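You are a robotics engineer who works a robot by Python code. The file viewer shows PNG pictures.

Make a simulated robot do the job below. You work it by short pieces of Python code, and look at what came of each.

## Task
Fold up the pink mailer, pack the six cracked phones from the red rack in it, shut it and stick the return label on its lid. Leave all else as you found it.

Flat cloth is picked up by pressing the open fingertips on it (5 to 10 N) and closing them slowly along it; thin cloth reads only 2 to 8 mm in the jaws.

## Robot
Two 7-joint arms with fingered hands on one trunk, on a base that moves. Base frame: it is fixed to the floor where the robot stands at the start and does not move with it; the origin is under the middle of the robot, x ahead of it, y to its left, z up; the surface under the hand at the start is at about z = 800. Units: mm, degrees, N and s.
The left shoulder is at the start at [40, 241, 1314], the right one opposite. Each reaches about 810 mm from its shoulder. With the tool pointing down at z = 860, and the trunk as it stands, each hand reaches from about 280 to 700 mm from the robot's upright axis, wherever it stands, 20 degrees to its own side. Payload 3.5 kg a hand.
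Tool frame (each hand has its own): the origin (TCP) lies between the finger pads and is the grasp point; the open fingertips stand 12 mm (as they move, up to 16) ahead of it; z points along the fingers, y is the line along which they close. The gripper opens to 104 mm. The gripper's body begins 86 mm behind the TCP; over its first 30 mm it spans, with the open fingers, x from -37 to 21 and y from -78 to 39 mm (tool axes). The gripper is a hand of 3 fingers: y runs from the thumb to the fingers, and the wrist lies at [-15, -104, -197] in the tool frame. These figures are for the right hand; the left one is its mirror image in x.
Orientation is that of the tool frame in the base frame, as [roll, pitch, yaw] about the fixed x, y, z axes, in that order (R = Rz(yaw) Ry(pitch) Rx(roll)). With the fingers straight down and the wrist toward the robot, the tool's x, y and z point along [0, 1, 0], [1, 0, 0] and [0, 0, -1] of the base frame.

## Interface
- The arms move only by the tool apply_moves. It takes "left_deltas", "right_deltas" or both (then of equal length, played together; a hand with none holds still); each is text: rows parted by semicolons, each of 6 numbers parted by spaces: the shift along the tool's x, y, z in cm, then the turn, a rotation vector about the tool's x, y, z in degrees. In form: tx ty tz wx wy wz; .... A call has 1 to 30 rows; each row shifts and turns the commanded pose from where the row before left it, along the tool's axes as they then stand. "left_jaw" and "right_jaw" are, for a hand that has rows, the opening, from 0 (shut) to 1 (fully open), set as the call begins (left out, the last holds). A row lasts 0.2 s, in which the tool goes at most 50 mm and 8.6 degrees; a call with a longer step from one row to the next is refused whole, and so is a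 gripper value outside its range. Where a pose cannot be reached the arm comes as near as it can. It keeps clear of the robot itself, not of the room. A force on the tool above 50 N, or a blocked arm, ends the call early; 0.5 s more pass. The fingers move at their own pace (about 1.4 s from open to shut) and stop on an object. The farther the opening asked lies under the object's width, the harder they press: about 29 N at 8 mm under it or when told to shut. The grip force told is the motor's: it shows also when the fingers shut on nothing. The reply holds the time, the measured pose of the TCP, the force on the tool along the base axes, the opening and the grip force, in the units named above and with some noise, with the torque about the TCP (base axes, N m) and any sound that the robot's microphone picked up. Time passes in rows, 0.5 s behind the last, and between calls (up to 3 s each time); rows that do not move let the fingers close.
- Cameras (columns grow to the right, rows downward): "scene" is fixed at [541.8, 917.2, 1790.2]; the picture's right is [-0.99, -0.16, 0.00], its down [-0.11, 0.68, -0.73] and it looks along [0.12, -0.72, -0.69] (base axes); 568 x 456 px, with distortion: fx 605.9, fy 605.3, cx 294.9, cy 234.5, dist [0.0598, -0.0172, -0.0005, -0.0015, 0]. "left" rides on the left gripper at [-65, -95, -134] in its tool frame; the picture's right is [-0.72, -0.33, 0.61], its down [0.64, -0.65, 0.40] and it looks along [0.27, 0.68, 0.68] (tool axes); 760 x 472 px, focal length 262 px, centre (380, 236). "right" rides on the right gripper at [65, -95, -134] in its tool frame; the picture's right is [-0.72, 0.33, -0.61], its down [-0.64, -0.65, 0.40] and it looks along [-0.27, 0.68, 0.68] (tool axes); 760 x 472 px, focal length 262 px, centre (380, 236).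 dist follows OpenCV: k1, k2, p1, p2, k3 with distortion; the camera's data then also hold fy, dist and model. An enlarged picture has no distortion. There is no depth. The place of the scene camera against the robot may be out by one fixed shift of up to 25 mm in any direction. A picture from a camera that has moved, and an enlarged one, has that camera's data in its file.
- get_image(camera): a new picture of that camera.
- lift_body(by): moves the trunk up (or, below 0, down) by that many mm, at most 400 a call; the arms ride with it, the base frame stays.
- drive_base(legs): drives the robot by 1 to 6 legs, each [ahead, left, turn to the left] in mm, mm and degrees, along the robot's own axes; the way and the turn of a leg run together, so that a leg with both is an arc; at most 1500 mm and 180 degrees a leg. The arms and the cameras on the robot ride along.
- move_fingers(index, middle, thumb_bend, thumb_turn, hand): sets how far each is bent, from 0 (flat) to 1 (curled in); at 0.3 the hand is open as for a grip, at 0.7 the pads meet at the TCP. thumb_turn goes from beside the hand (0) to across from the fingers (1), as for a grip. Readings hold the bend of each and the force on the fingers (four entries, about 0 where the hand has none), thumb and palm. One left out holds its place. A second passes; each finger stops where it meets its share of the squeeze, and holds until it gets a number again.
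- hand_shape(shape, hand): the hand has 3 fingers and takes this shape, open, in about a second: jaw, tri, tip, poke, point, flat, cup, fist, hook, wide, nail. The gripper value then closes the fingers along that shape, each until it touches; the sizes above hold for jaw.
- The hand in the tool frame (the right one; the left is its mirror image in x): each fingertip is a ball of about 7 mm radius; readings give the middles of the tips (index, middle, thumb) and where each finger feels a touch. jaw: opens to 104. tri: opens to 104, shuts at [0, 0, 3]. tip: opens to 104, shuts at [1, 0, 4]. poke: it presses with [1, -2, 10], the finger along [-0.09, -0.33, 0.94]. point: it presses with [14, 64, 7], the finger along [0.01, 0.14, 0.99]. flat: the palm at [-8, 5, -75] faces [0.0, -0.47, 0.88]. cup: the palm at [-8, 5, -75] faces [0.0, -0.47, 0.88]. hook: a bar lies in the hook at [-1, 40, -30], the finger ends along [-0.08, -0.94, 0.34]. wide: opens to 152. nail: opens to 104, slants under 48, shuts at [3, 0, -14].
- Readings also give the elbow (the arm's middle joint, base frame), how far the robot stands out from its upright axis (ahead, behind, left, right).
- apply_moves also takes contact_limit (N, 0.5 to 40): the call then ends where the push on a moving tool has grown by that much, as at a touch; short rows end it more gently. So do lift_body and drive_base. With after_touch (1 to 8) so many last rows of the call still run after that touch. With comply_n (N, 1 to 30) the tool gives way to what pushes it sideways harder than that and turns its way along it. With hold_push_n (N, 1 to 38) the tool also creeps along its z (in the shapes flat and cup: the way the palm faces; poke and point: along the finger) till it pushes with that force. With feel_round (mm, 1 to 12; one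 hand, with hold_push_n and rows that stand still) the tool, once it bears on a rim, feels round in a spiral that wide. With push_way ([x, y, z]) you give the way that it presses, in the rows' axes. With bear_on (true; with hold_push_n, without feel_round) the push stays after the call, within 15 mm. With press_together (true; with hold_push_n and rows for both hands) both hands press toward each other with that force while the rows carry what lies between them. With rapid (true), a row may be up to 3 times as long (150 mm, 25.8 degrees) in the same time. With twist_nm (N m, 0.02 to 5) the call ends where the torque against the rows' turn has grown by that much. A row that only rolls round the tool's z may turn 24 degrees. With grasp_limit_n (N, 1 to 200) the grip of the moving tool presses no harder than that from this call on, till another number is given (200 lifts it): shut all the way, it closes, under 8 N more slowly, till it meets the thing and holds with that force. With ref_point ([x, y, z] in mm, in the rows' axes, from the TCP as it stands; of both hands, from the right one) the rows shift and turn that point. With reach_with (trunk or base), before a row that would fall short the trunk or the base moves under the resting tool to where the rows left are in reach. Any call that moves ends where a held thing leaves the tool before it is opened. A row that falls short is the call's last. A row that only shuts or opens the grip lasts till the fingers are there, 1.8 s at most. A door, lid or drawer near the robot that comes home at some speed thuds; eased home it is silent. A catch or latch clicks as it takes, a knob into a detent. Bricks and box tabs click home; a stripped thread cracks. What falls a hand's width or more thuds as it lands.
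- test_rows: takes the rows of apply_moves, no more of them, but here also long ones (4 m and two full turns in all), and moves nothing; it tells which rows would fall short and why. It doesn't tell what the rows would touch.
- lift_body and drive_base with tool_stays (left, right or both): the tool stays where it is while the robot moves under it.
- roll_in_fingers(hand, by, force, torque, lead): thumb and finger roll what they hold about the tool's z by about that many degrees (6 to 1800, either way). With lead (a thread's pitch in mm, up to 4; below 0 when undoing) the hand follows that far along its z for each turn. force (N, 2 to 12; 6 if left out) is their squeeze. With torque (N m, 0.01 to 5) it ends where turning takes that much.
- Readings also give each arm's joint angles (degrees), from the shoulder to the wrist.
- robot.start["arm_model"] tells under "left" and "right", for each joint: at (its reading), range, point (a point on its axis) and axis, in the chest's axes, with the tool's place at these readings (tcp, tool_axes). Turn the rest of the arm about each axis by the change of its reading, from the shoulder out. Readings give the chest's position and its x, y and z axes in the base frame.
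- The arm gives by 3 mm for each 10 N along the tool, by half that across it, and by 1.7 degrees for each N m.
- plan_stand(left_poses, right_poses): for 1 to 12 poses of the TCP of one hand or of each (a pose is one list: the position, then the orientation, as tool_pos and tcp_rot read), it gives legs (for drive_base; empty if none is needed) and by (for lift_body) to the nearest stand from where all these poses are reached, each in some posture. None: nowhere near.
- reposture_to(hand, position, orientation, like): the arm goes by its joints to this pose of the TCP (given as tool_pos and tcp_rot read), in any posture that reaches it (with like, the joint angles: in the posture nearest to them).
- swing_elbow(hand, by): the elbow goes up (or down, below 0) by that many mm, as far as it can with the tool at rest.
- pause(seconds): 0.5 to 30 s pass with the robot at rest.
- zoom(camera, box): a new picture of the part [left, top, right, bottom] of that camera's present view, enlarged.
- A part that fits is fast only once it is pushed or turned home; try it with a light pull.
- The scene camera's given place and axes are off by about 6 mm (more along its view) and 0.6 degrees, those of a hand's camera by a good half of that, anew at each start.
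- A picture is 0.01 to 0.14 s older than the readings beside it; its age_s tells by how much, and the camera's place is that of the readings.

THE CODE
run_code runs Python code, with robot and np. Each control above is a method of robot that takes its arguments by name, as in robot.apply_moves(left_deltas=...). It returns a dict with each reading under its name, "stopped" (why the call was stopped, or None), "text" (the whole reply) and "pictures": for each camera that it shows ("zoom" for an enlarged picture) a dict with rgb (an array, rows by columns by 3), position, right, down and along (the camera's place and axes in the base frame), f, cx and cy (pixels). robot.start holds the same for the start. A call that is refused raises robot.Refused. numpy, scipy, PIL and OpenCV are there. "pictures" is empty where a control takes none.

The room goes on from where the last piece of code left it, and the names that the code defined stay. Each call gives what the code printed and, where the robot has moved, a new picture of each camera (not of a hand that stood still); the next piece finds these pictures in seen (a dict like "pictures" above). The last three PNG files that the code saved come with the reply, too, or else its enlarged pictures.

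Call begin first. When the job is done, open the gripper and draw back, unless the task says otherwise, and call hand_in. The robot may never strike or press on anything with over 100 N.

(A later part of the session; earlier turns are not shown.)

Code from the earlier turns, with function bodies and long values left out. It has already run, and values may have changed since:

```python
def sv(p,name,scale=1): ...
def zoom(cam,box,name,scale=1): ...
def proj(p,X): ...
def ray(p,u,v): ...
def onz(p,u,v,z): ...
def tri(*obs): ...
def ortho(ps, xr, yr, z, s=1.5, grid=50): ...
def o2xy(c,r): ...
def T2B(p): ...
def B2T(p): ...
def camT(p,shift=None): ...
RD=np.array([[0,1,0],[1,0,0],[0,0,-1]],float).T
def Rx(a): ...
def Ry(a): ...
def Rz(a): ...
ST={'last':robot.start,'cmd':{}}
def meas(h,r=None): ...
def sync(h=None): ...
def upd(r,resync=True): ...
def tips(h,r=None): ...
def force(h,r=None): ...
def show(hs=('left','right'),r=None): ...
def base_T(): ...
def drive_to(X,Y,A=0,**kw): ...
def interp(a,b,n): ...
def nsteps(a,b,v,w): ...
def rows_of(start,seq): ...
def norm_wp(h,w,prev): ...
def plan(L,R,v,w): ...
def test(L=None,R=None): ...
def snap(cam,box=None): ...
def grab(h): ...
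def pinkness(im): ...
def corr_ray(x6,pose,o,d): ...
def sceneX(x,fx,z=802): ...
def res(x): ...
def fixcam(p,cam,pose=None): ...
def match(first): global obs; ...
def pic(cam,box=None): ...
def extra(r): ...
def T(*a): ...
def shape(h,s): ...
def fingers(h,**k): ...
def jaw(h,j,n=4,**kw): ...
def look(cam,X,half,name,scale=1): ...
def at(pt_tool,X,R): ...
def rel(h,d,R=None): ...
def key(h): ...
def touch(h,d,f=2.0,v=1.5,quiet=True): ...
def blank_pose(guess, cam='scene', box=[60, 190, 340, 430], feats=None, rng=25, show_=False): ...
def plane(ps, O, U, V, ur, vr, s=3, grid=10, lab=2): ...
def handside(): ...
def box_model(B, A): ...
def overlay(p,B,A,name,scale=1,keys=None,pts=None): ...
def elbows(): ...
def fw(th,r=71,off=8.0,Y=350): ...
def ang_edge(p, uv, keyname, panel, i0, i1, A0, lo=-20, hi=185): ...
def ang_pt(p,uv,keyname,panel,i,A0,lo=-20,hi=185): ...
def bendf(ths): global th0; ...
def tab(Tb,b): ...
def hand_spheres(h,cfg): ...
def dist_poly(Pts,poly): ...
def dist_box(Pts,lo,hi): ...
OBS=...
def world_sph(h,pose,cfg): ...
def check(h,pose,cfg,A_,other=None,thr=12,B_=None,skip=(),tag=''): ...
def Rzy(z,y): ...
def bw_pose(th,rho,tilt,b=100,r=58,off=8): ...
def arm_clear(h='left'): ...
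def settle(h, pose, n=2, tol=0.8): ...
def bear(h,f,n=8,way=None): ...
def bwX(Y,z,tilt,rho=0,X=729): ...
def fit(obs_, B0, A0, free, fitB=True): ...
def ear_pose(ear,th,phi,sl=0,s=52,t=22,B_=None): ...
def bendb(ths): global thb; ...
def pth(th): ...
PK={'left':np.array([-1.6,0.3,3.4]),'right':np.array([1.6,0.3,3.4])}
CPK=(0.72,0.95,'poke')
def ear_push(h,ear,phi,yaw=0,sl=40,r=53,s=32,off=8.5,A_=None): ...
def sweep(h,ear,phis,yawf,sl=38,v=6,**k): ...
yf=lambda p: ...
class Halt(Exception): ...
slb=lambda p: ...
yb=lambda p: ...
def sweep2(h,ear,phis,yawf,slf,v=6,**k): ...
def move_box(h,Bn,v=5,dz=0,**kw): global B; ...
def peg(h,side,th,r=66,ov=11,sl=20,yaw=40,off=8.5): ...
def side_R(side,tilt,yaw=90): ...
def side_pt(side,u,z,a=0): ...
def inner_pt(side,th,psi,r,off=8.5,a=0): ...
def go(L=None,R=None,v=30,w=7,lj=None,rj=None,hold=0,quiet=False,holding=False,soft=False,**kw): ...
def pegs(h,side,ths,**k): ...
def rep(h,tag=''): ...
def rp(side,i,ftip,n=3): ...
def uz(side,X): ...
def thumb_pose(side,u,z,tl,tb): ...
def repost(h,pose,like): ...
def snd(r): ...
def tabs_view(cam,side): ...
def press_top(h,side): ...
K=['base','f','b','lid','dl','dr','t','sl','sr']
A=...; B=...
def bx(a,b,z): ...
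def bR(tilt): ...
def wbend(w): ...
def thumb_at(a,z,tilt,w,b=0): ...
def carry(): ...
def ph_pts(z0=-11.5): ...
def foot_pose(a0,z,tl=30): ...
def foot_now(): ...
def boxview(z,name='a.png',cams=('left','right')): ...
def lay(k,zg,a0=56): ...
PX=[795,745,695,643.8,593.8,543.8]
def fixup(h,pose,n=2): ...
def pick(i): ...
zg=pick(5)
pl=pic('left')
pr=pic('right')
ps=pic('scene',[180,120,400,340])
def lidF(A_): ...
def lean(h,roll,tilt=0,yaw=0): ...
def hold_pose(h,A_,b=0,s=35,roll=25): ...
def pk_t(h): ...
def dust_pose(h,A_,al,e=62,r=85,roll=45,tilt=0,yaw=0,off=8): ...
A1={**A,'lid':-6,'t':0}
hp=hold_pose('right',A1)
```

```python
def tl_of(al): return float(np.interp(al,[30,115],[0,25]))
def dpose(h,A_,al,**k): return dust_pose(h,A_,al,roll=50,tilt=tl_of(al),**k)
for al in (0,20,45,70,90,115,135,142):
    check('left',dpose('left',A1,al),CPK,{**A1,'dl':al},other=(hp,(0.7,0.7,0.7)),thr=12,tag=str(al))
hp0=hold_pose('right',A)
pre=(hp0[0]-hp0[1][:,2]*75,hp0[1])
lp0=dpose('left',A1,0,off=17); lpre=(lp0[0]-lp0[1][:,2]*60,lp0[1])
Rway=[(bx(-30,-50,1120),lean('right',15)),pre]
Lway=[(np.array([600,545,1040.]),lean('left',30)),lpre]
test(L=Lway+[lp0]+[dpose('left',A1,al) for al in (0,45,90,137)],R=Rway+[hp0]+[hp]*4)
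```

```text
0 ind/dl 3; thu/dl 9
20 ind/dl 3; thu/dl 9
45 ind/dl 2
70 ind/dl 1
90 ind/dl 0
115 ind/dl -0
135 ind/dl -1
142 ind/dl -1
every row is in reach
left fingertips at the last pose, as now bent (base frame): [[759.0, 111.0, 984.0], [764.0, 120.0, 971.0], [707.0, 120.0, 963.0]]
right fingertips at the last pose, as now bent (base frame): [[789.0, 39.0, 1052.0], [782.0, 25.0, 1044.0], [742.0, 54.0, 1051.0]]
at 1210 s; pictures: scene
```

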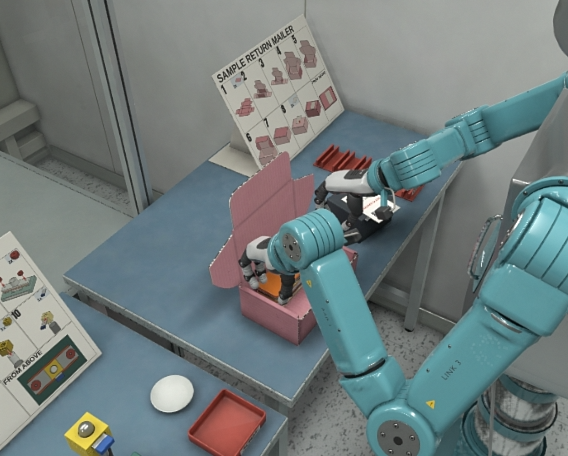

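```python
def pathcheck(h,way,cfg,A_,thr=10,n=5,start=None,**k):
    cur=start or ST['cmd'][h]
    for j,w_ in enumerate(way):
        for i,q in enumerate(interp(cur,w_,n)):
            import io,contextlib
            with contextlib.redirect_stdout(io.StringIO()): o=check(h,q,cfg,A_,thr=thr,**k)
            if o: print('  way',j,i,q[0].round(0),o)
        cur=w_
pathcheck('left',Lway+[lp0],CPK,A); pathcheck('right',Rway+[hp0],(0.55,0.55,0.55),A)
shape('left','poke')
go(L=Lway,R=Rway,rj=0.4,v=25); arm_clear('left'); arm_clear('right')
fixup('right',pre); fixup('left',lpre); print(ST['last']['left_fingertips'], ST['last']['left_joint angles'], ST['last']['right_joint angles'])
```

```text
way 2 4 [708. 485. 967.] ['thu/dl 1']
  way 1 3 [ 663.  288. 1122.] ['mid/t 8']
L p [ 710.8  529.5 1004.3] z [-0.04 -0.77 -0.64] y [ 1.   -0.06  0.  ] F [0.3 0.4 0.3] w 0.0 gf 0.1 ff [0.1, 0.0, 0.0, 0.0, 0.0, 0.1]
R p [ 687.7  293.3 1120.8] z [-0.    0.42 -0.91] y [ 1.   -0.04 -0.02] F [-0.4  0.4  1. ] w 38.3 gf 0.0 ff [0.0, 0.0, 0.0, 0.0, 0.0, 0.0]
  stop: None ['stops so far: 1']
left elbow [ 362.  587. 1079.] wrist [ 616.  696. 1119.] {'tower': 80}
right elbow [ 452.  -22. 1185.] wrist [ 584.  201. 1295.] {}
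[[-2.4, -0.6, 3.0], [8.8, -3.4, -46.8], [-6.0, -2.6, -40.8]] [37.8, 16.5, 16.6, 67.6, 58.8, -81.4, -3.9] [67.9, 12.5, -55.6, 91.9, 37.8, -80.8, 72.6]
at 1218 s; pictures: scene, right, left
```

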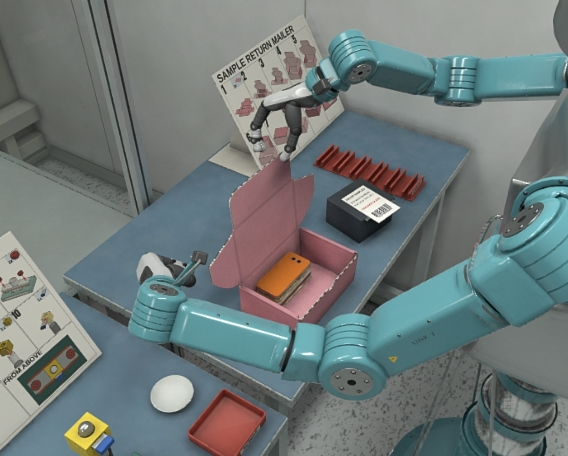

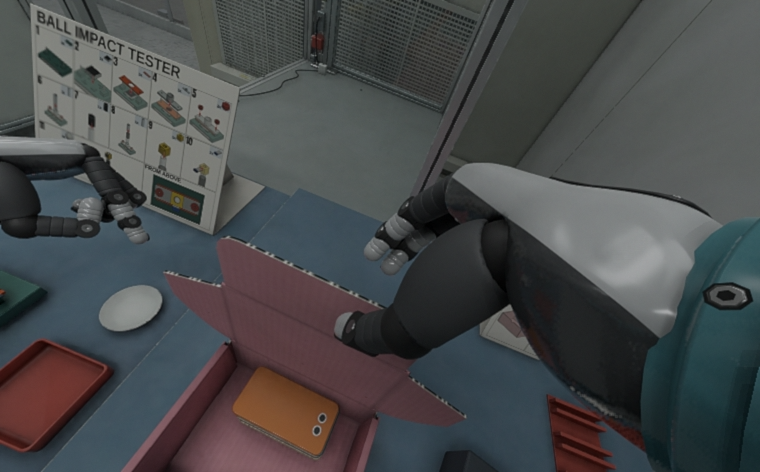

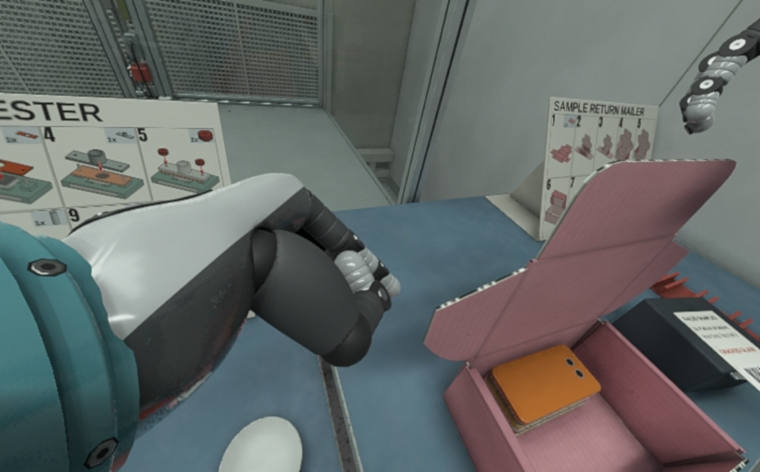

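```python
r=go(R=hp0,v=8,contact_limit=3)
r=jaw('right',0.0,6,grasp_limit_n=24); show(['right'])
go(R=hp,v=3,holding=True)
lp0=dpose('left',A1,0,off=14,e=66)
r=go(L=lp0,v=8,contact_limit=3,holding=True)
pl=pic('left'); pr=pic('right'); ps=pic('scene',[160,110,380,330])
overlay(pl,B,A1,'a.png',1.5,keys=K); overlay(pr,B,A1,'b.png',1.5,keys=K);
```

```text
R p [ 687.8  323.3 1055.2] z [ 0.    0.43 -0.9 ] y [ 1.   -0.04 -0.02] F [-0.6 -0.2  0.4] w 38.3 gf 0.2 ff [0.0, 0.1, 0.0, 0.1, 0.1, 0.1]
  stop: None ['stops so far: 1']
R p [ 687.8  323.2 1055.2] z [ 0.    0.43 -0.9 ] y [ 1.   -0.04 -0.01] F [-0.4  2.2 -0.4] w 0.0 gf 24.2 ff [15.6, 5.0, 0.0, 0.0, 20.7, 0.0]
  stop: None ['right_touch: [[5.9, 0.2, 4.3], [-10.9, -1.2, 2.7], [-1.0, -3.4, 2.3]]', 'stops so far: 1']
R p [ 692.3  323.3 1052.5] z [ 0.    0.43 -0.9 ] y [ 1.   -0.04 -0.02] F [-0.2  1.8 -0.1] w 0.0 gf 24.0 ff [15.9, 4.7, 0.0, 0.1, 20.7, 0.0]
  stop: None ['right_touch: [[5.6, 0.0, 4.1], [-10.8, -1.1, 2.4], [0.4, -3.4, 1.5]]', 'stops so far: 1']
L p [704.9 490.6 968.5] z [-0.04 -0.76 -0.64] y [ 1.   -0.05  0.  ] F [0.3 0.1 0.7] w 0.0 gf 0.1 ff [0.0, 0.0, 0.0, 0.1, 0.0, 0.0]
  stop: None ['right_touch: [[6.2, -0.9, 4.7], [-10.7, -1.1, 1.5], [-0.3, -4.8, 1.9]]', 'stops so far: 1']
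at 1228 s; pictures: scene, right, left, a.png, b.png
```

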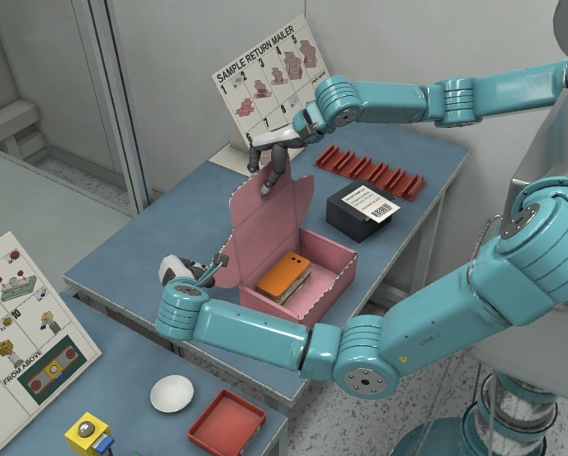

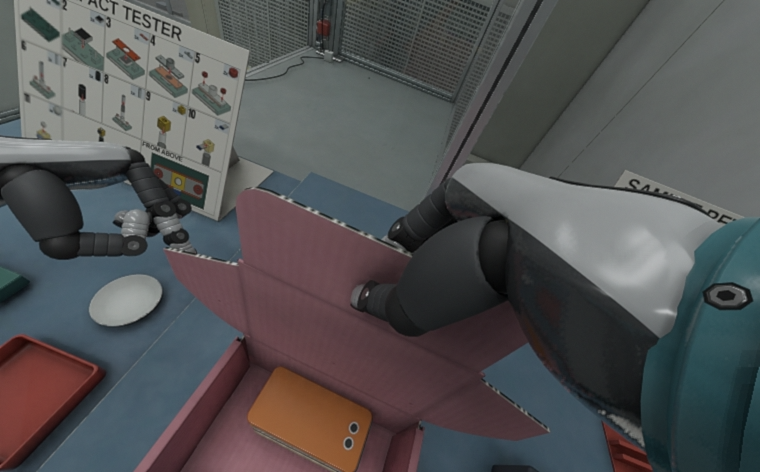

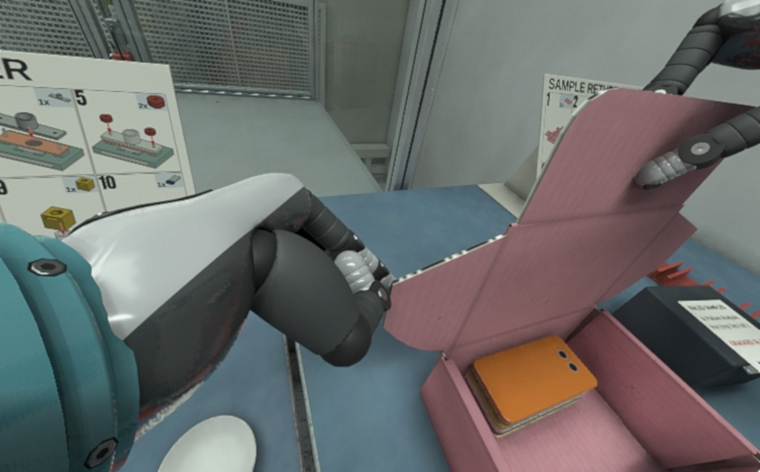

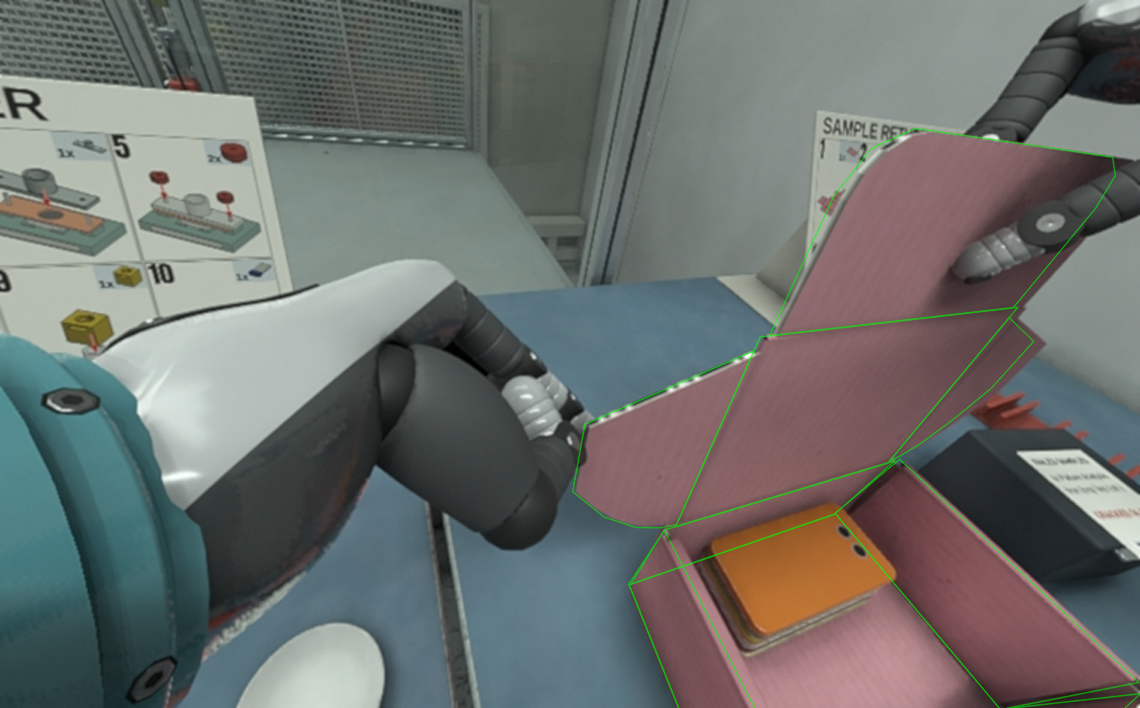

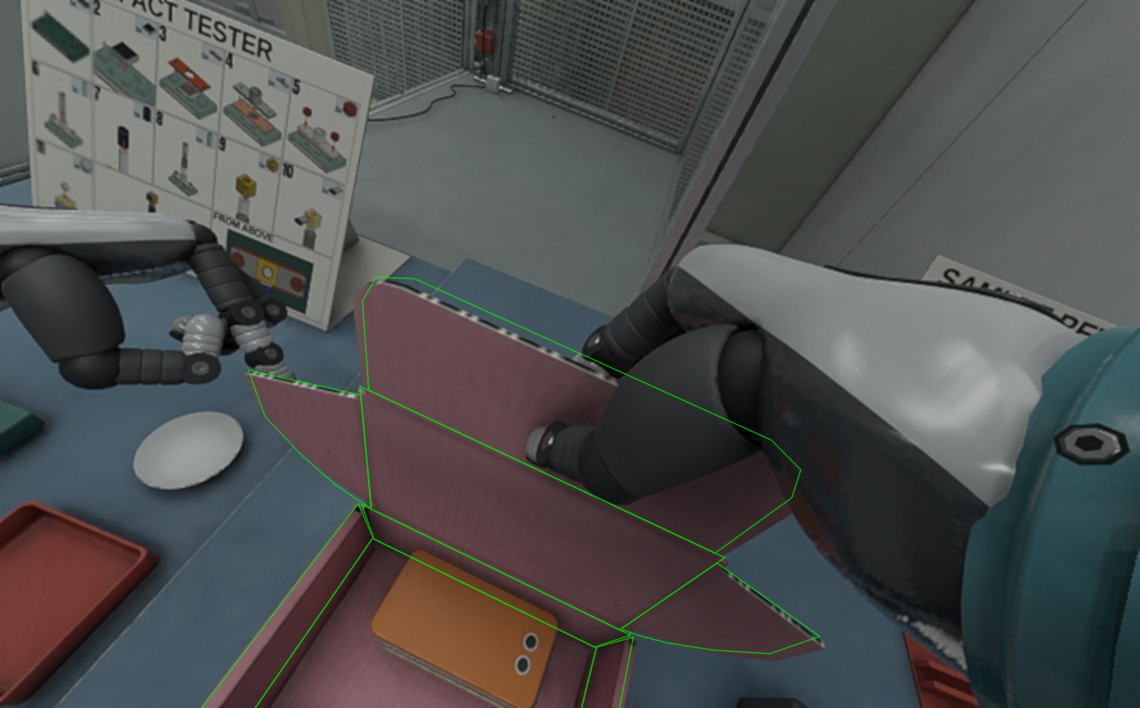

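```python
A1['lid']=-5
def dsweep(h,als,e=63):
    way=[dpose(h,A1,al,e=e) for al in als]
    r=go(**{key(h):way},v=5,w=3,holding=True,quiet=True); print(als[-1],'F',force('left').round(1),force('right').round(1),r[h+'_finger forces'],snd(r)); return r
dsweep('left',[0,10,20,30,45]); dsweep('left',[55,65,75,90])
A2={**A1,'dl':90}
pl=pic('left'); pr=pic('right')
overlay(pl,B,A2,'a.png',1.5,keys=K); overlay(pr,B,A2,'b.png',1.5,keys=K);
```

```text
45 F [0.2 1.4 0.3] [-0.9 -0.9 -0.3] [1.1, 0.1, 0.0, 0.1, 0.1, 0.0] None
90 F [-3.7 10.6  1.3] [ 4.  -9.3 -0.3] [8.8, 0.0, 0.0, 0.0, 8.7, 0.0] None
at 1234 s; pictures: scene, right, left, a.png, b.png
```

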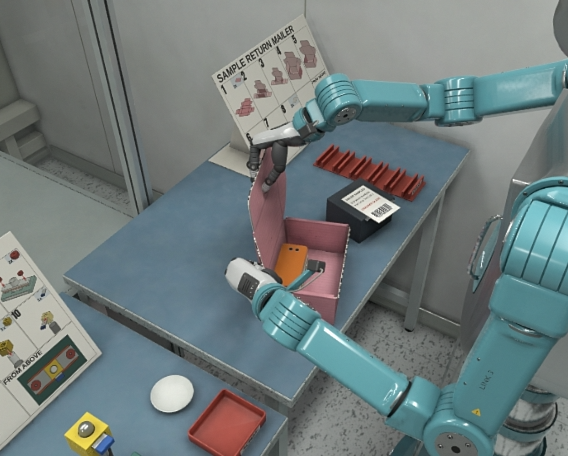

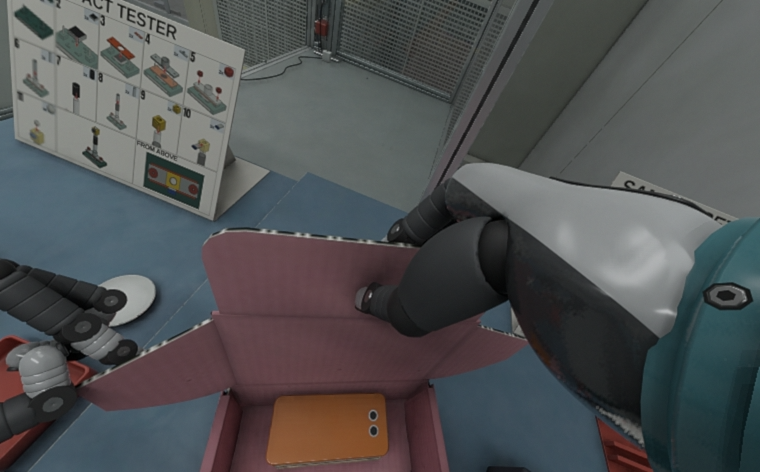

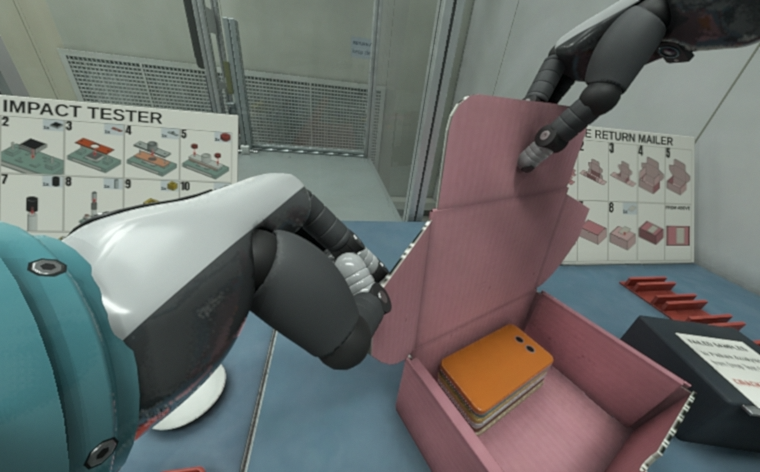

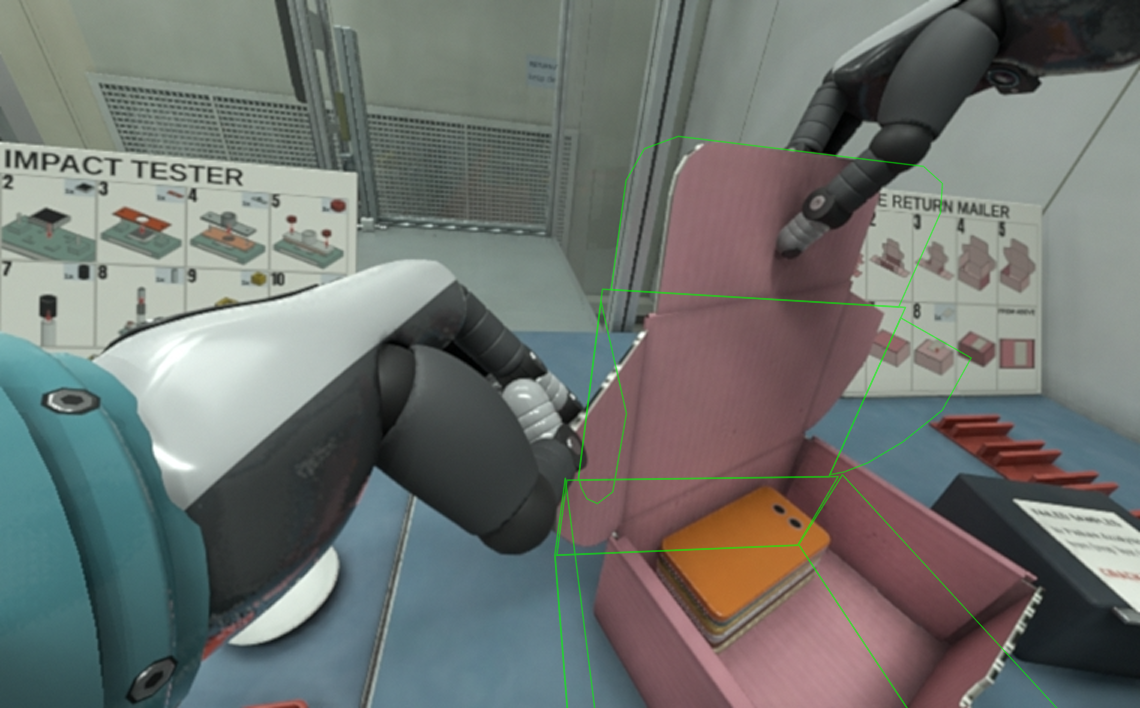

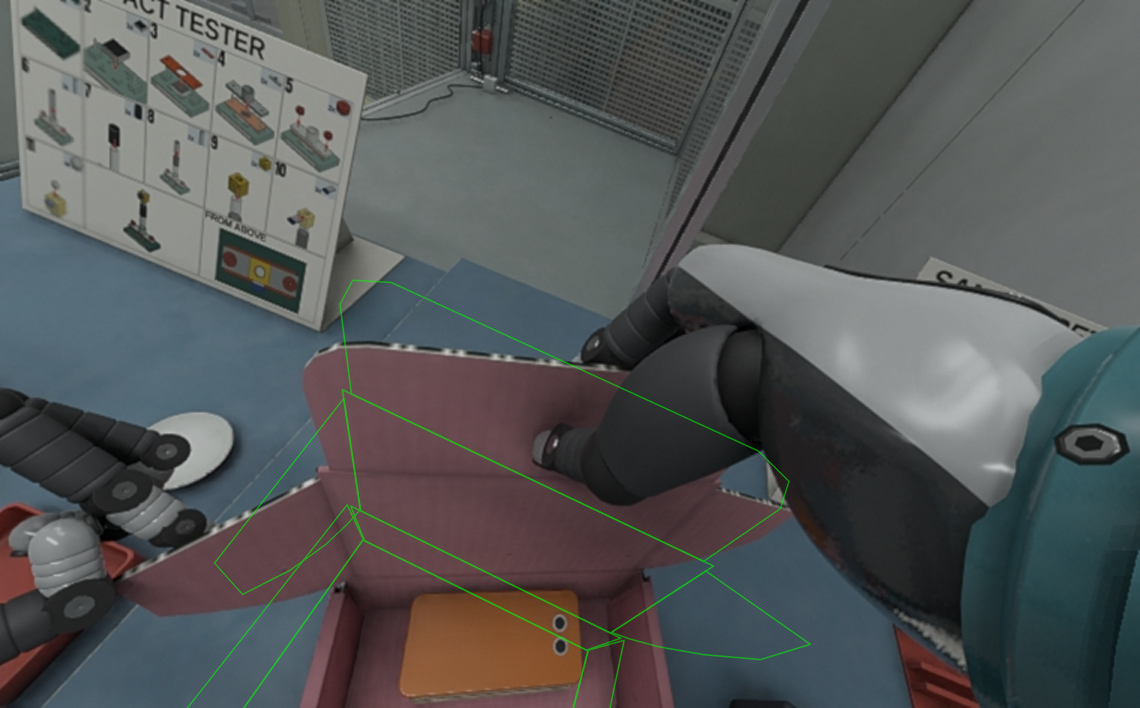

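```python
r=go(L=[dpose('left',A1,80,e=66),dpose('left',A1,70,e=72),dpose('left',A1,55,e=90)],v=4,w=3,holding=True); show(['right'])
p,R=ST['cmd']['left']; go(L=(p-R[:,2]*30,R),v=10,holding=True)
pl=pic('left'); pr=pic('right'); ps=pic('scene',[180,120,400,340])
sv(pl,'a.png',1.5); sv(pr,'b.png',1.5); sv(ps,'c.png',1.7)
```

```text
L p [619.7 485.4 977.6] z [ 0.1  -0.77 -0.64] y [0.99 0.06 0.09] F [-0.2 -0.3 -0.1] w 0.0 gf 0.2 ff [0.0, 0.0, 0.0, 0.1, 0.1, 0.0]
  stop: None ['right_touch: [[3.8, -2.0, 2.6], [-9.5, 3.0, 2.8], [0.9, -4.2, 2.9]]', 'stops so far: 1']
R p [ 693.9  321.1 1053.7] z [ 0.    0.43 -0.9 ] y [ 1.   -0.04 -0.02] F [ 1.3 -2.6  0. ] w 0.0 gf 24.2 ff [14.6, 12.3, 0.0, 0.0, 27.1, 0.0]
  stop: None ['right_touch: [[3.8, -2.0, 2.6], [-9.5, 3.0, 2.8], [0.9, -4.2, 2.9]]', 'stops so far: 1']
L p [614.1 506.8 997.7] z [ 0.1  -0.76 -0.64] y [0.99 0.06 0.09] F [ 0.1  0.  -0.5] w 0.0 gf 0.2 ff [0.0, 0.1, 0.1, 0.0, 0.0, 0.1]
  stop: None ['right_touch: [[4.9, -1.7, 2.4], [-10.1, 2.7, 2.9], [1.2, -3.7, 2.5]]', 'stops so far: 1']
at 1239 s; pictures: scene, right, left, a.png, b.png, c.png
```

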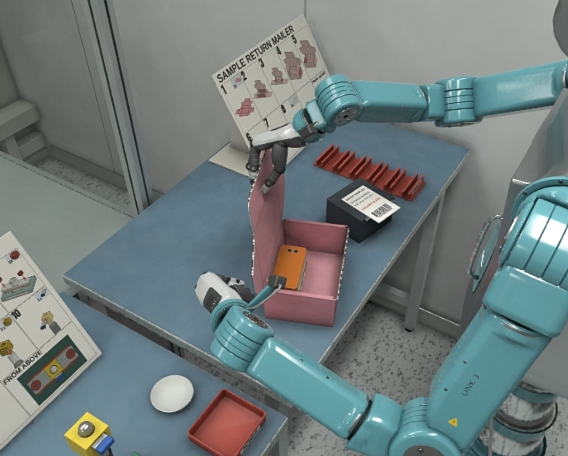

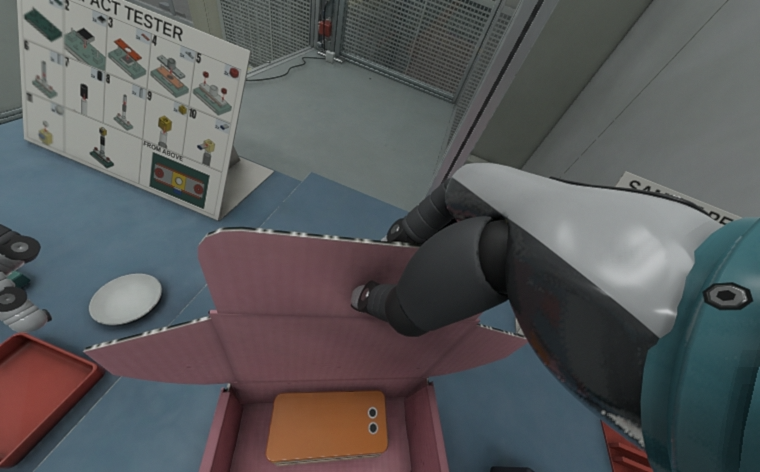

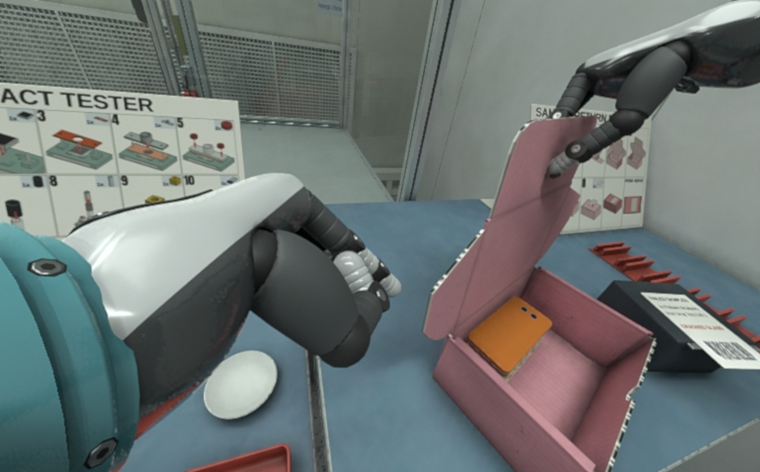

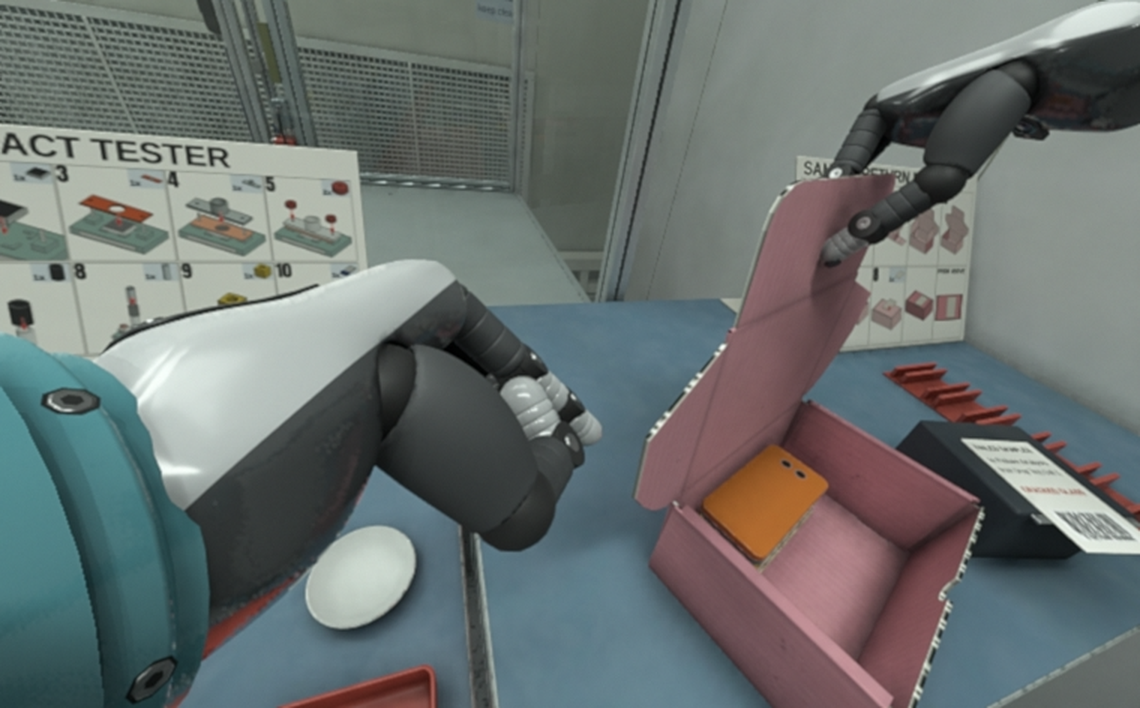

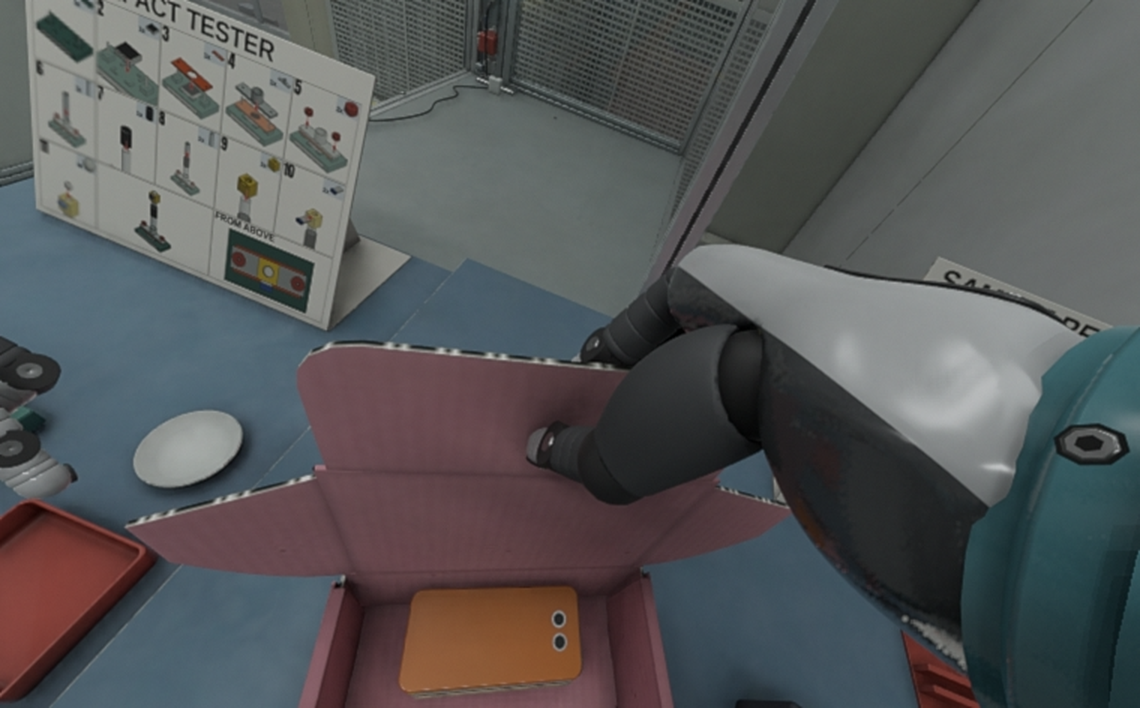

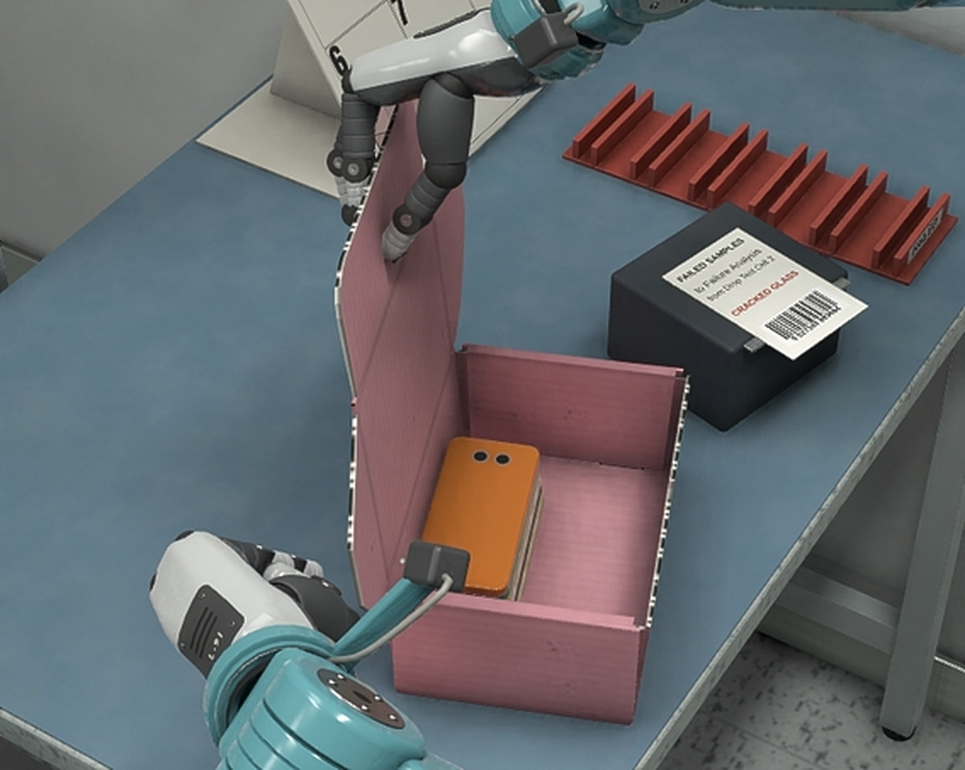

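```python
B,A=fit([(ps,1.7,463,346,'b',1),(ps,1.7,688,377,'f',1),(ps,1.7,652,628,'f',2),(ps,1.7,633,722,'base',3),(ps,1.7,394,690,'base',2),(ps,1.7,354,402,'lid',2),
 (pl,1.5,672,505,'b',2),(pl,1.5,651,565,'base',2),(pl,1.5,808,402,'b',1),(pl,1.5,982,510,'f',1),(pl,1.5,648,440,'dl',5),(pl,1.5,637,495,'dl',4),(pr,1.5,130,524,'dl',5),(pr,1.5,315,468,'lid',2),(pr,1.5,790,512,'dr',5)],[605,300,25],{**A,'dl':15},['lid','dl','dr'])
overlay(ps,B,A,'a.png',1.7,keys=K); print(box_model(B,A)[0]['base'])
```

```text
B [604.7 284.7  21.7] {'lid': -6.4, 'dl': 7.4, 'dr': -1.3} res [2.2 2.9 1.9 1.4 2.2 2.  3.7 2.9 2.9 1.7 0.8 3.2 0.1 1.  2.9]
[[578.84 158.8  801.  ]
 [709.87 210.87 801.  ]
 [630.47 410.67 801.  ]
 [499.44 358.6  801.  ]]
at 1239 s; pictures: a.png
```

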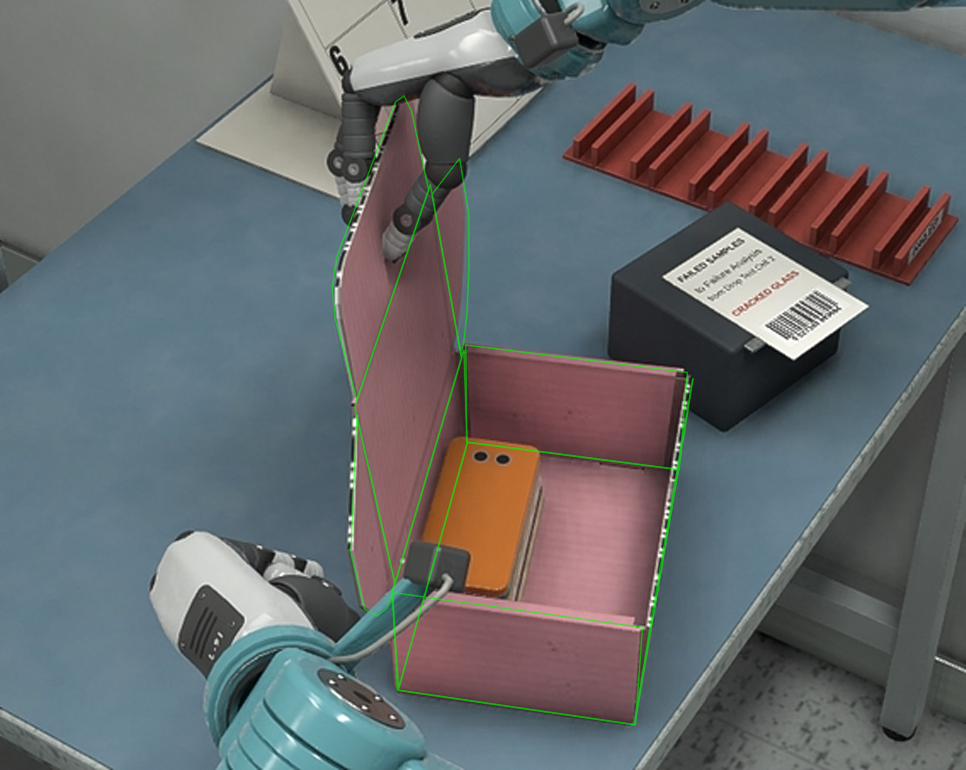

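```python
piv=meas('right')[0][:2].copy(); B0=list(B)
def Brot(yaw):
    d=Rz(yaw-B0[2])[:2,:2]@(np.array(B0[:2])-piv); return [*(piv+d),yaw]
def bxB(B_,a,b,z): return np.array([B_[0],B_[1],0])+Rz(B_[2])@np.array([a,b,z],float)
print(Brot(0),Brot(-2))
Rp=Rz(-10)@Rx(10)@RD
def inpose(yaw,b,z,a=-35): return at(pk_t('left'),bxB(Brot(yaw),a,b,z),Rp)
way=[(np.array([570,470,1000.]),lean('left',20)@np.eye(3)),inpose(21.7,80,940),inpose(21.7,80,870),inpose(21.7,92,870)]
way[0]=(way[0][0],Rz(-10)@Rx(-20)@RD)
pathcheck('left',way,CPK,A,other=(meas('right'),(0.7,0.7,0.7)))
for y in (10,0): check('left',inpose(y,92,870),CPK,A,B_=Brot(y),other=(meas('right'),(0.7,0.7,0.7)),thr=12)
test(L=way+[inpose(0,92,870)])
```

```text
[np.float64(597.4606075323209), np.float64(320.2284305884739), 0] [np.float64(597.4824229717294), np.float64(323.59001744061896), -2]
  way 2 4 [542. 347. 874.] ['thu/il 10']
  way 3 0 [542. 349. 874.] ['thu/il 8']
  way 3 1 [541. 352. 874.] ['thu/il 6']
  way 3 2 [540. 354. 874.] ['thu/sl 9', 'thu/il 5']
  way 3 3 [539. 356. 874.] ['thu/sl 7', 'ind/il 10', 'mid/il 9', 'thu/il 4']
  way 3 4 [538. 358. 874.] ['thu/sl 6', 'ind/il 7', 'mid/il 9', 'thu/il 3']
 mid/sl 11; thu/sl 9; ind/il 7; mid/il 9; thu/il 5
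 mid/sl 11; ind/il 6; mid/il 8; thu/il 7
every row is in reach
left fingertips at the last pose, as now bent (base frame): [[674.0, 172.0, 872.0], [672.0, 177.0, 923.0], [666.0, 165.0, 915.0]]
at 1239 s; pictures: scene
```

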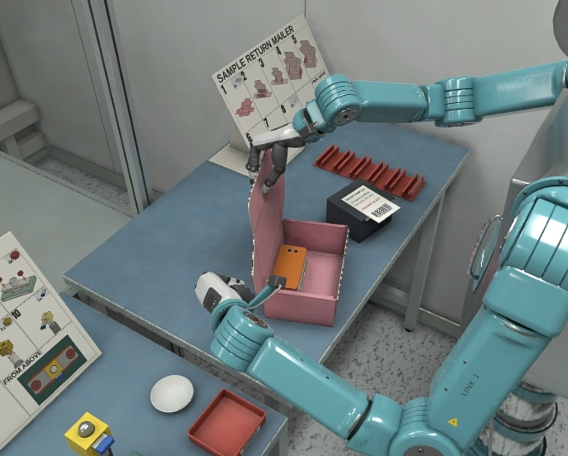

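```python
Rp=Rz(5)@Rx(12)@RD
way=[way[0],inpose(21.7,75,945),inpose(21.7,78,872),inpose(21.7,90,872)]
go(L=way[:2],v=20,holding=True,quiet=True)
go(L=way[2],v=8,holding=True,contact_limit=3,quiet=True)
for ys in ([21.7,17,12],[7,2,-2]):
    r=go(L=[inpose(y,93,872) for y in ys],v=4,holding=True,quiet=True); print(force('left').round(1),force('right').round(1),r['left_finger forces'])
go(L=[inpose(-2,80,874),inpose(-2,70,960)],v=12,holding=True)
B=Brot(-2)
pl=pic('left'); pr=pic('right'); ps=pic('scene',[180,120,400,340])
overlay(pl,B,A,'a.png',1.5,keys=K); overlay(pr,B,A,'b.png',1.5,keys=K); overlay(ps,B,A,'c.png',1.7,keys=K);
```

```text
[ 0.9 -1.5  0.1] [ 0.5  0.6 -0.7] [2.1, 0.0, 0.0, 0.1, 0.0, 0.0]
[ 1.2 -1.4 -0.7] [-0.5 -0.3 -0.3] [0.8, 0.0, 0.0, 0.1, 0.0, 0.0]
L p [562.4 395.2 966.2] z [-0.02  0.21 -0.98] y [ 1.    0.09 -0.  ] F [-1.2 -0.  -0.8] w 0.0 gf 0.1 ff [0.0, 0.0, 0.1, 0.0, 0.1, 0.0]
  stop: None ['right_touch: [[7.4, -0.4, 3.9], [-11.1, -1.1, 1.6], [3.0, -3.9, 2.4]]', 'stops so far: 1']
at 1253 s; pictures: scene, left, a.png, b.png, c.png
```

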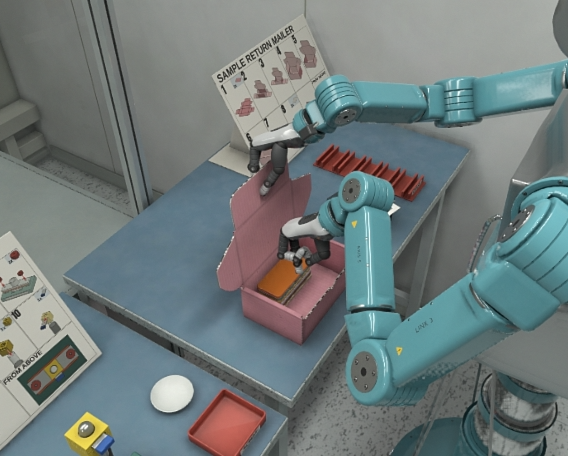

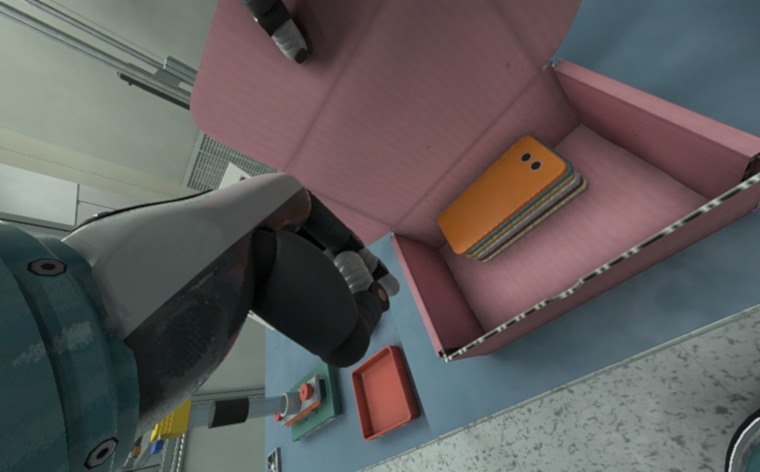

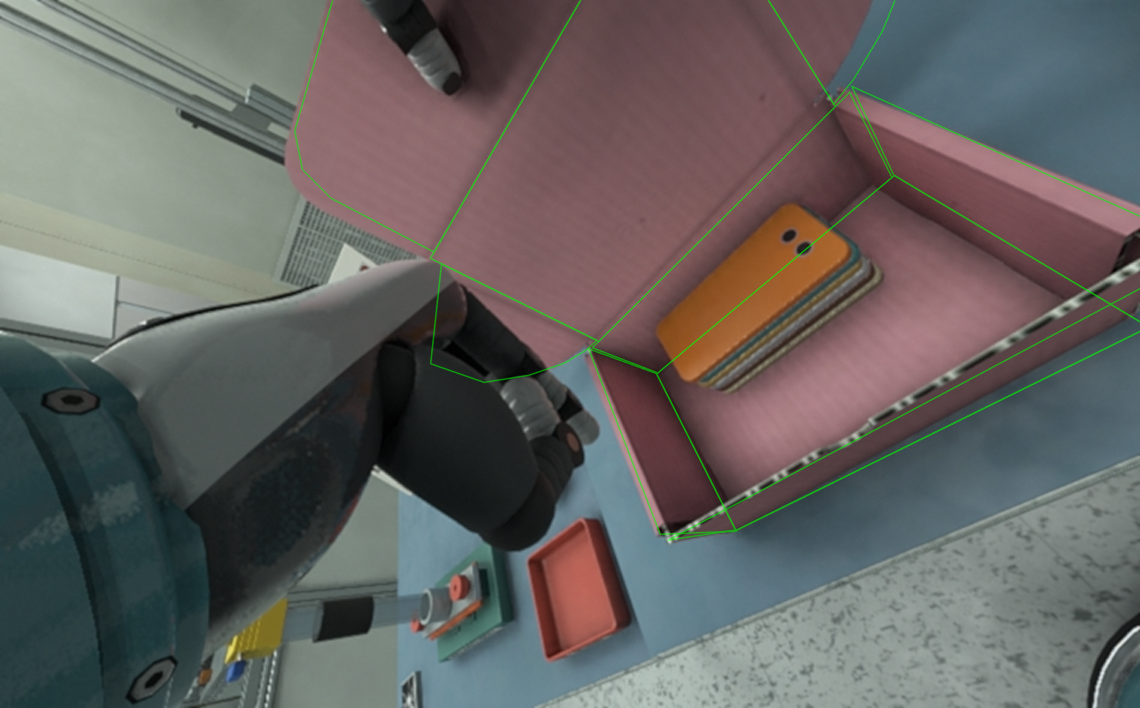

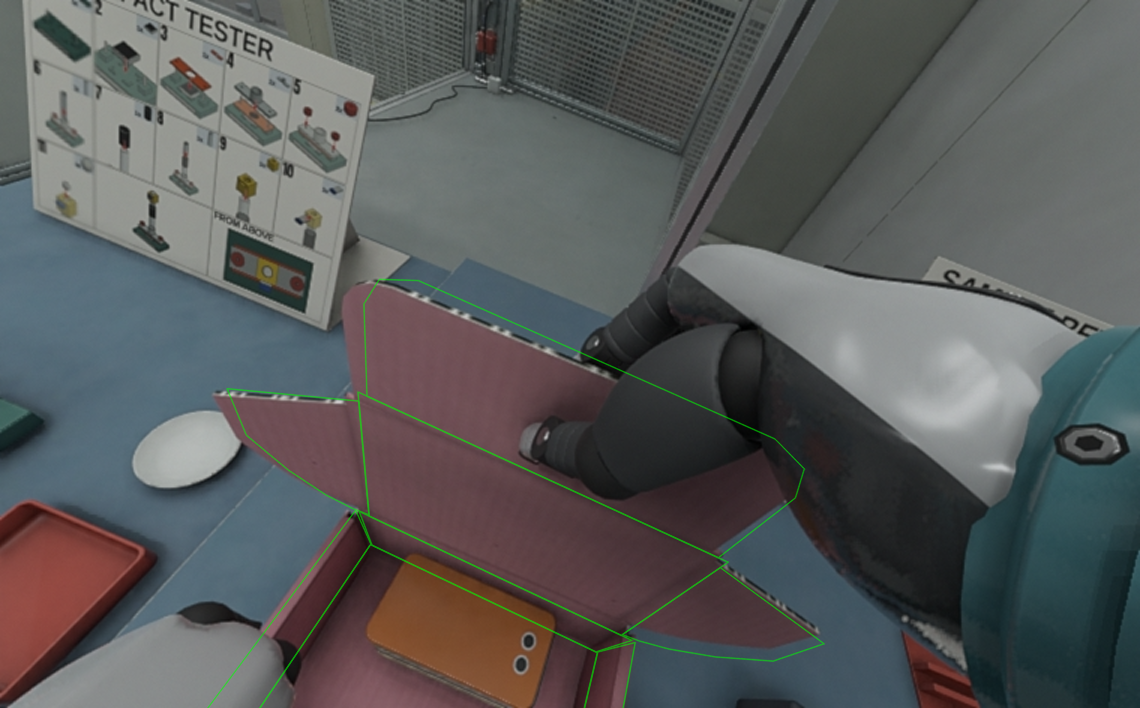

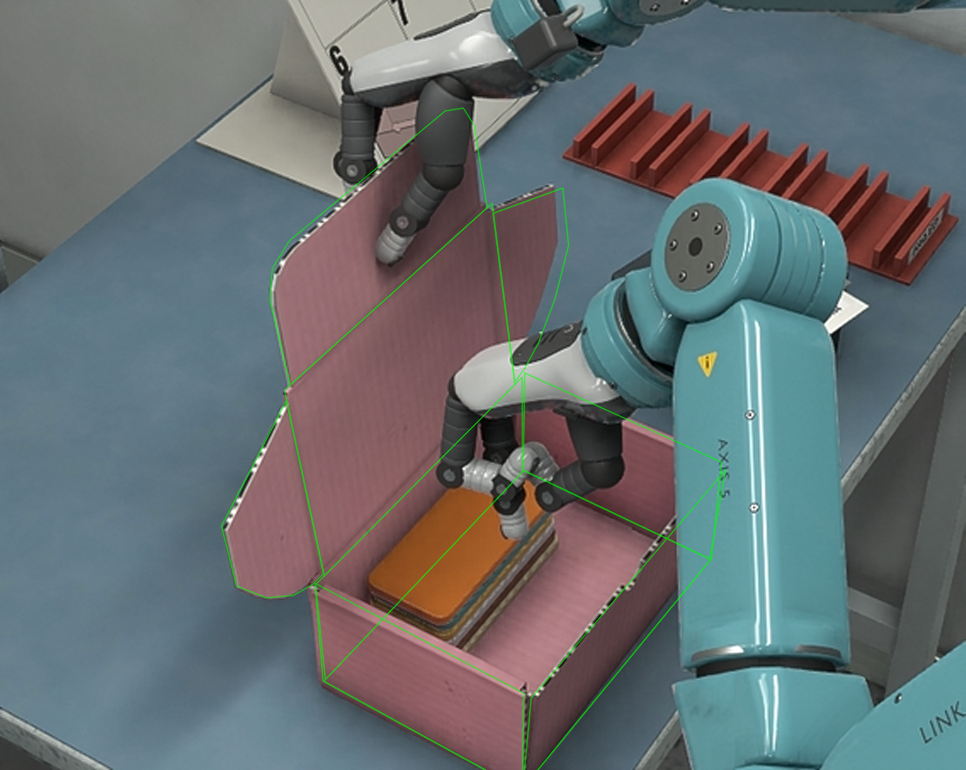

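```python
jaw('right',0.4,3); p,R=ST['cmd']['right']; go(R=(p-R[:,2]*70,R),v=15,quiet=True)
B,A=fit([(ps,1.7,312,587,'b',2),(ps,1.7,528,697,'f',2),(ps,1.7,322,684,'base',2),(pl,1.5,587,350,'b',2),(pl,1.5,836,94,'b',1),(pl,1.5,669,541,'f',2),(pl,1.5,733,532,'base',3),(pl,1.5,1000,343,'f',(1,2)),(pl,1.5,1120,275,'f',(1,2)),
  (pr,1.5,352,512,'b',2),(pr,1.5,634,640,'b',1),(pr,1.5,216,393,'dl',5),(ps,1.7,225,527,'dl',5),(ps,1.7,553,186,'dr',5),(ps,1.7,287,392,'lid',2),(pr,1.5,819,630,'dr',5)],B,A,['lid','dl','dr'])
def set_stack():
    c=np.array([bx(a,b,z) for a in (8,69) for b in (-64,64) for z in (802,851)]); OBS['stack']=(tuple(c.min(0)),tuple(c.max(0)))
set_stack()
def floor_pose(h,a=-33,b=35,yaw=50,tilt=0,z=803):
    s=1 if h=='left' else -1
    return at((0,0,11),bx(a,s*b,z),lean(h,0,tilt,yaw))
for a,b,y,t in [(-33,35,50,0),(-30,35,50,0),(-33,35,60,0),(-33,25,60,5)]:
    check('left',floor_pose('left',a,b,y,t),(0.7,0.7,0.7),A,thr=12,skip=('base','table'),tag=str((a,b,y,t)))
test(L=[floor_pose('left',z=900),floor_pose('left')])
```

```text
B [599.4 324.6  -1. ] {'lid': -5.0, 'dl': 7.8, 'dr': -3.5} res [0.5 1.6 0.8 2.5 1.9 0.9 2.3 2.5 2.3 2.8 5.2 0.6 2.1 0.5 1.3 0.6]
(-33, 35, 50, 0) thu/f 6; mid/stack -0
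(-30, 35, 50, 0) thu/f 9; mid/stack -3
(-33, 35, 60, 0) thu/f 10; mid/stack 4
(-33, 25, 60, 5) thu/f 6; mid/stack 6
every row is in reach
left fingertips at the last pose, as now bent (base frame): [[657.0, 122.0, 813.0], [666.0, 130.0, 863.0], [652.0, 125.0, 857.0]]
at 1257 s; pictures: scene, right
```

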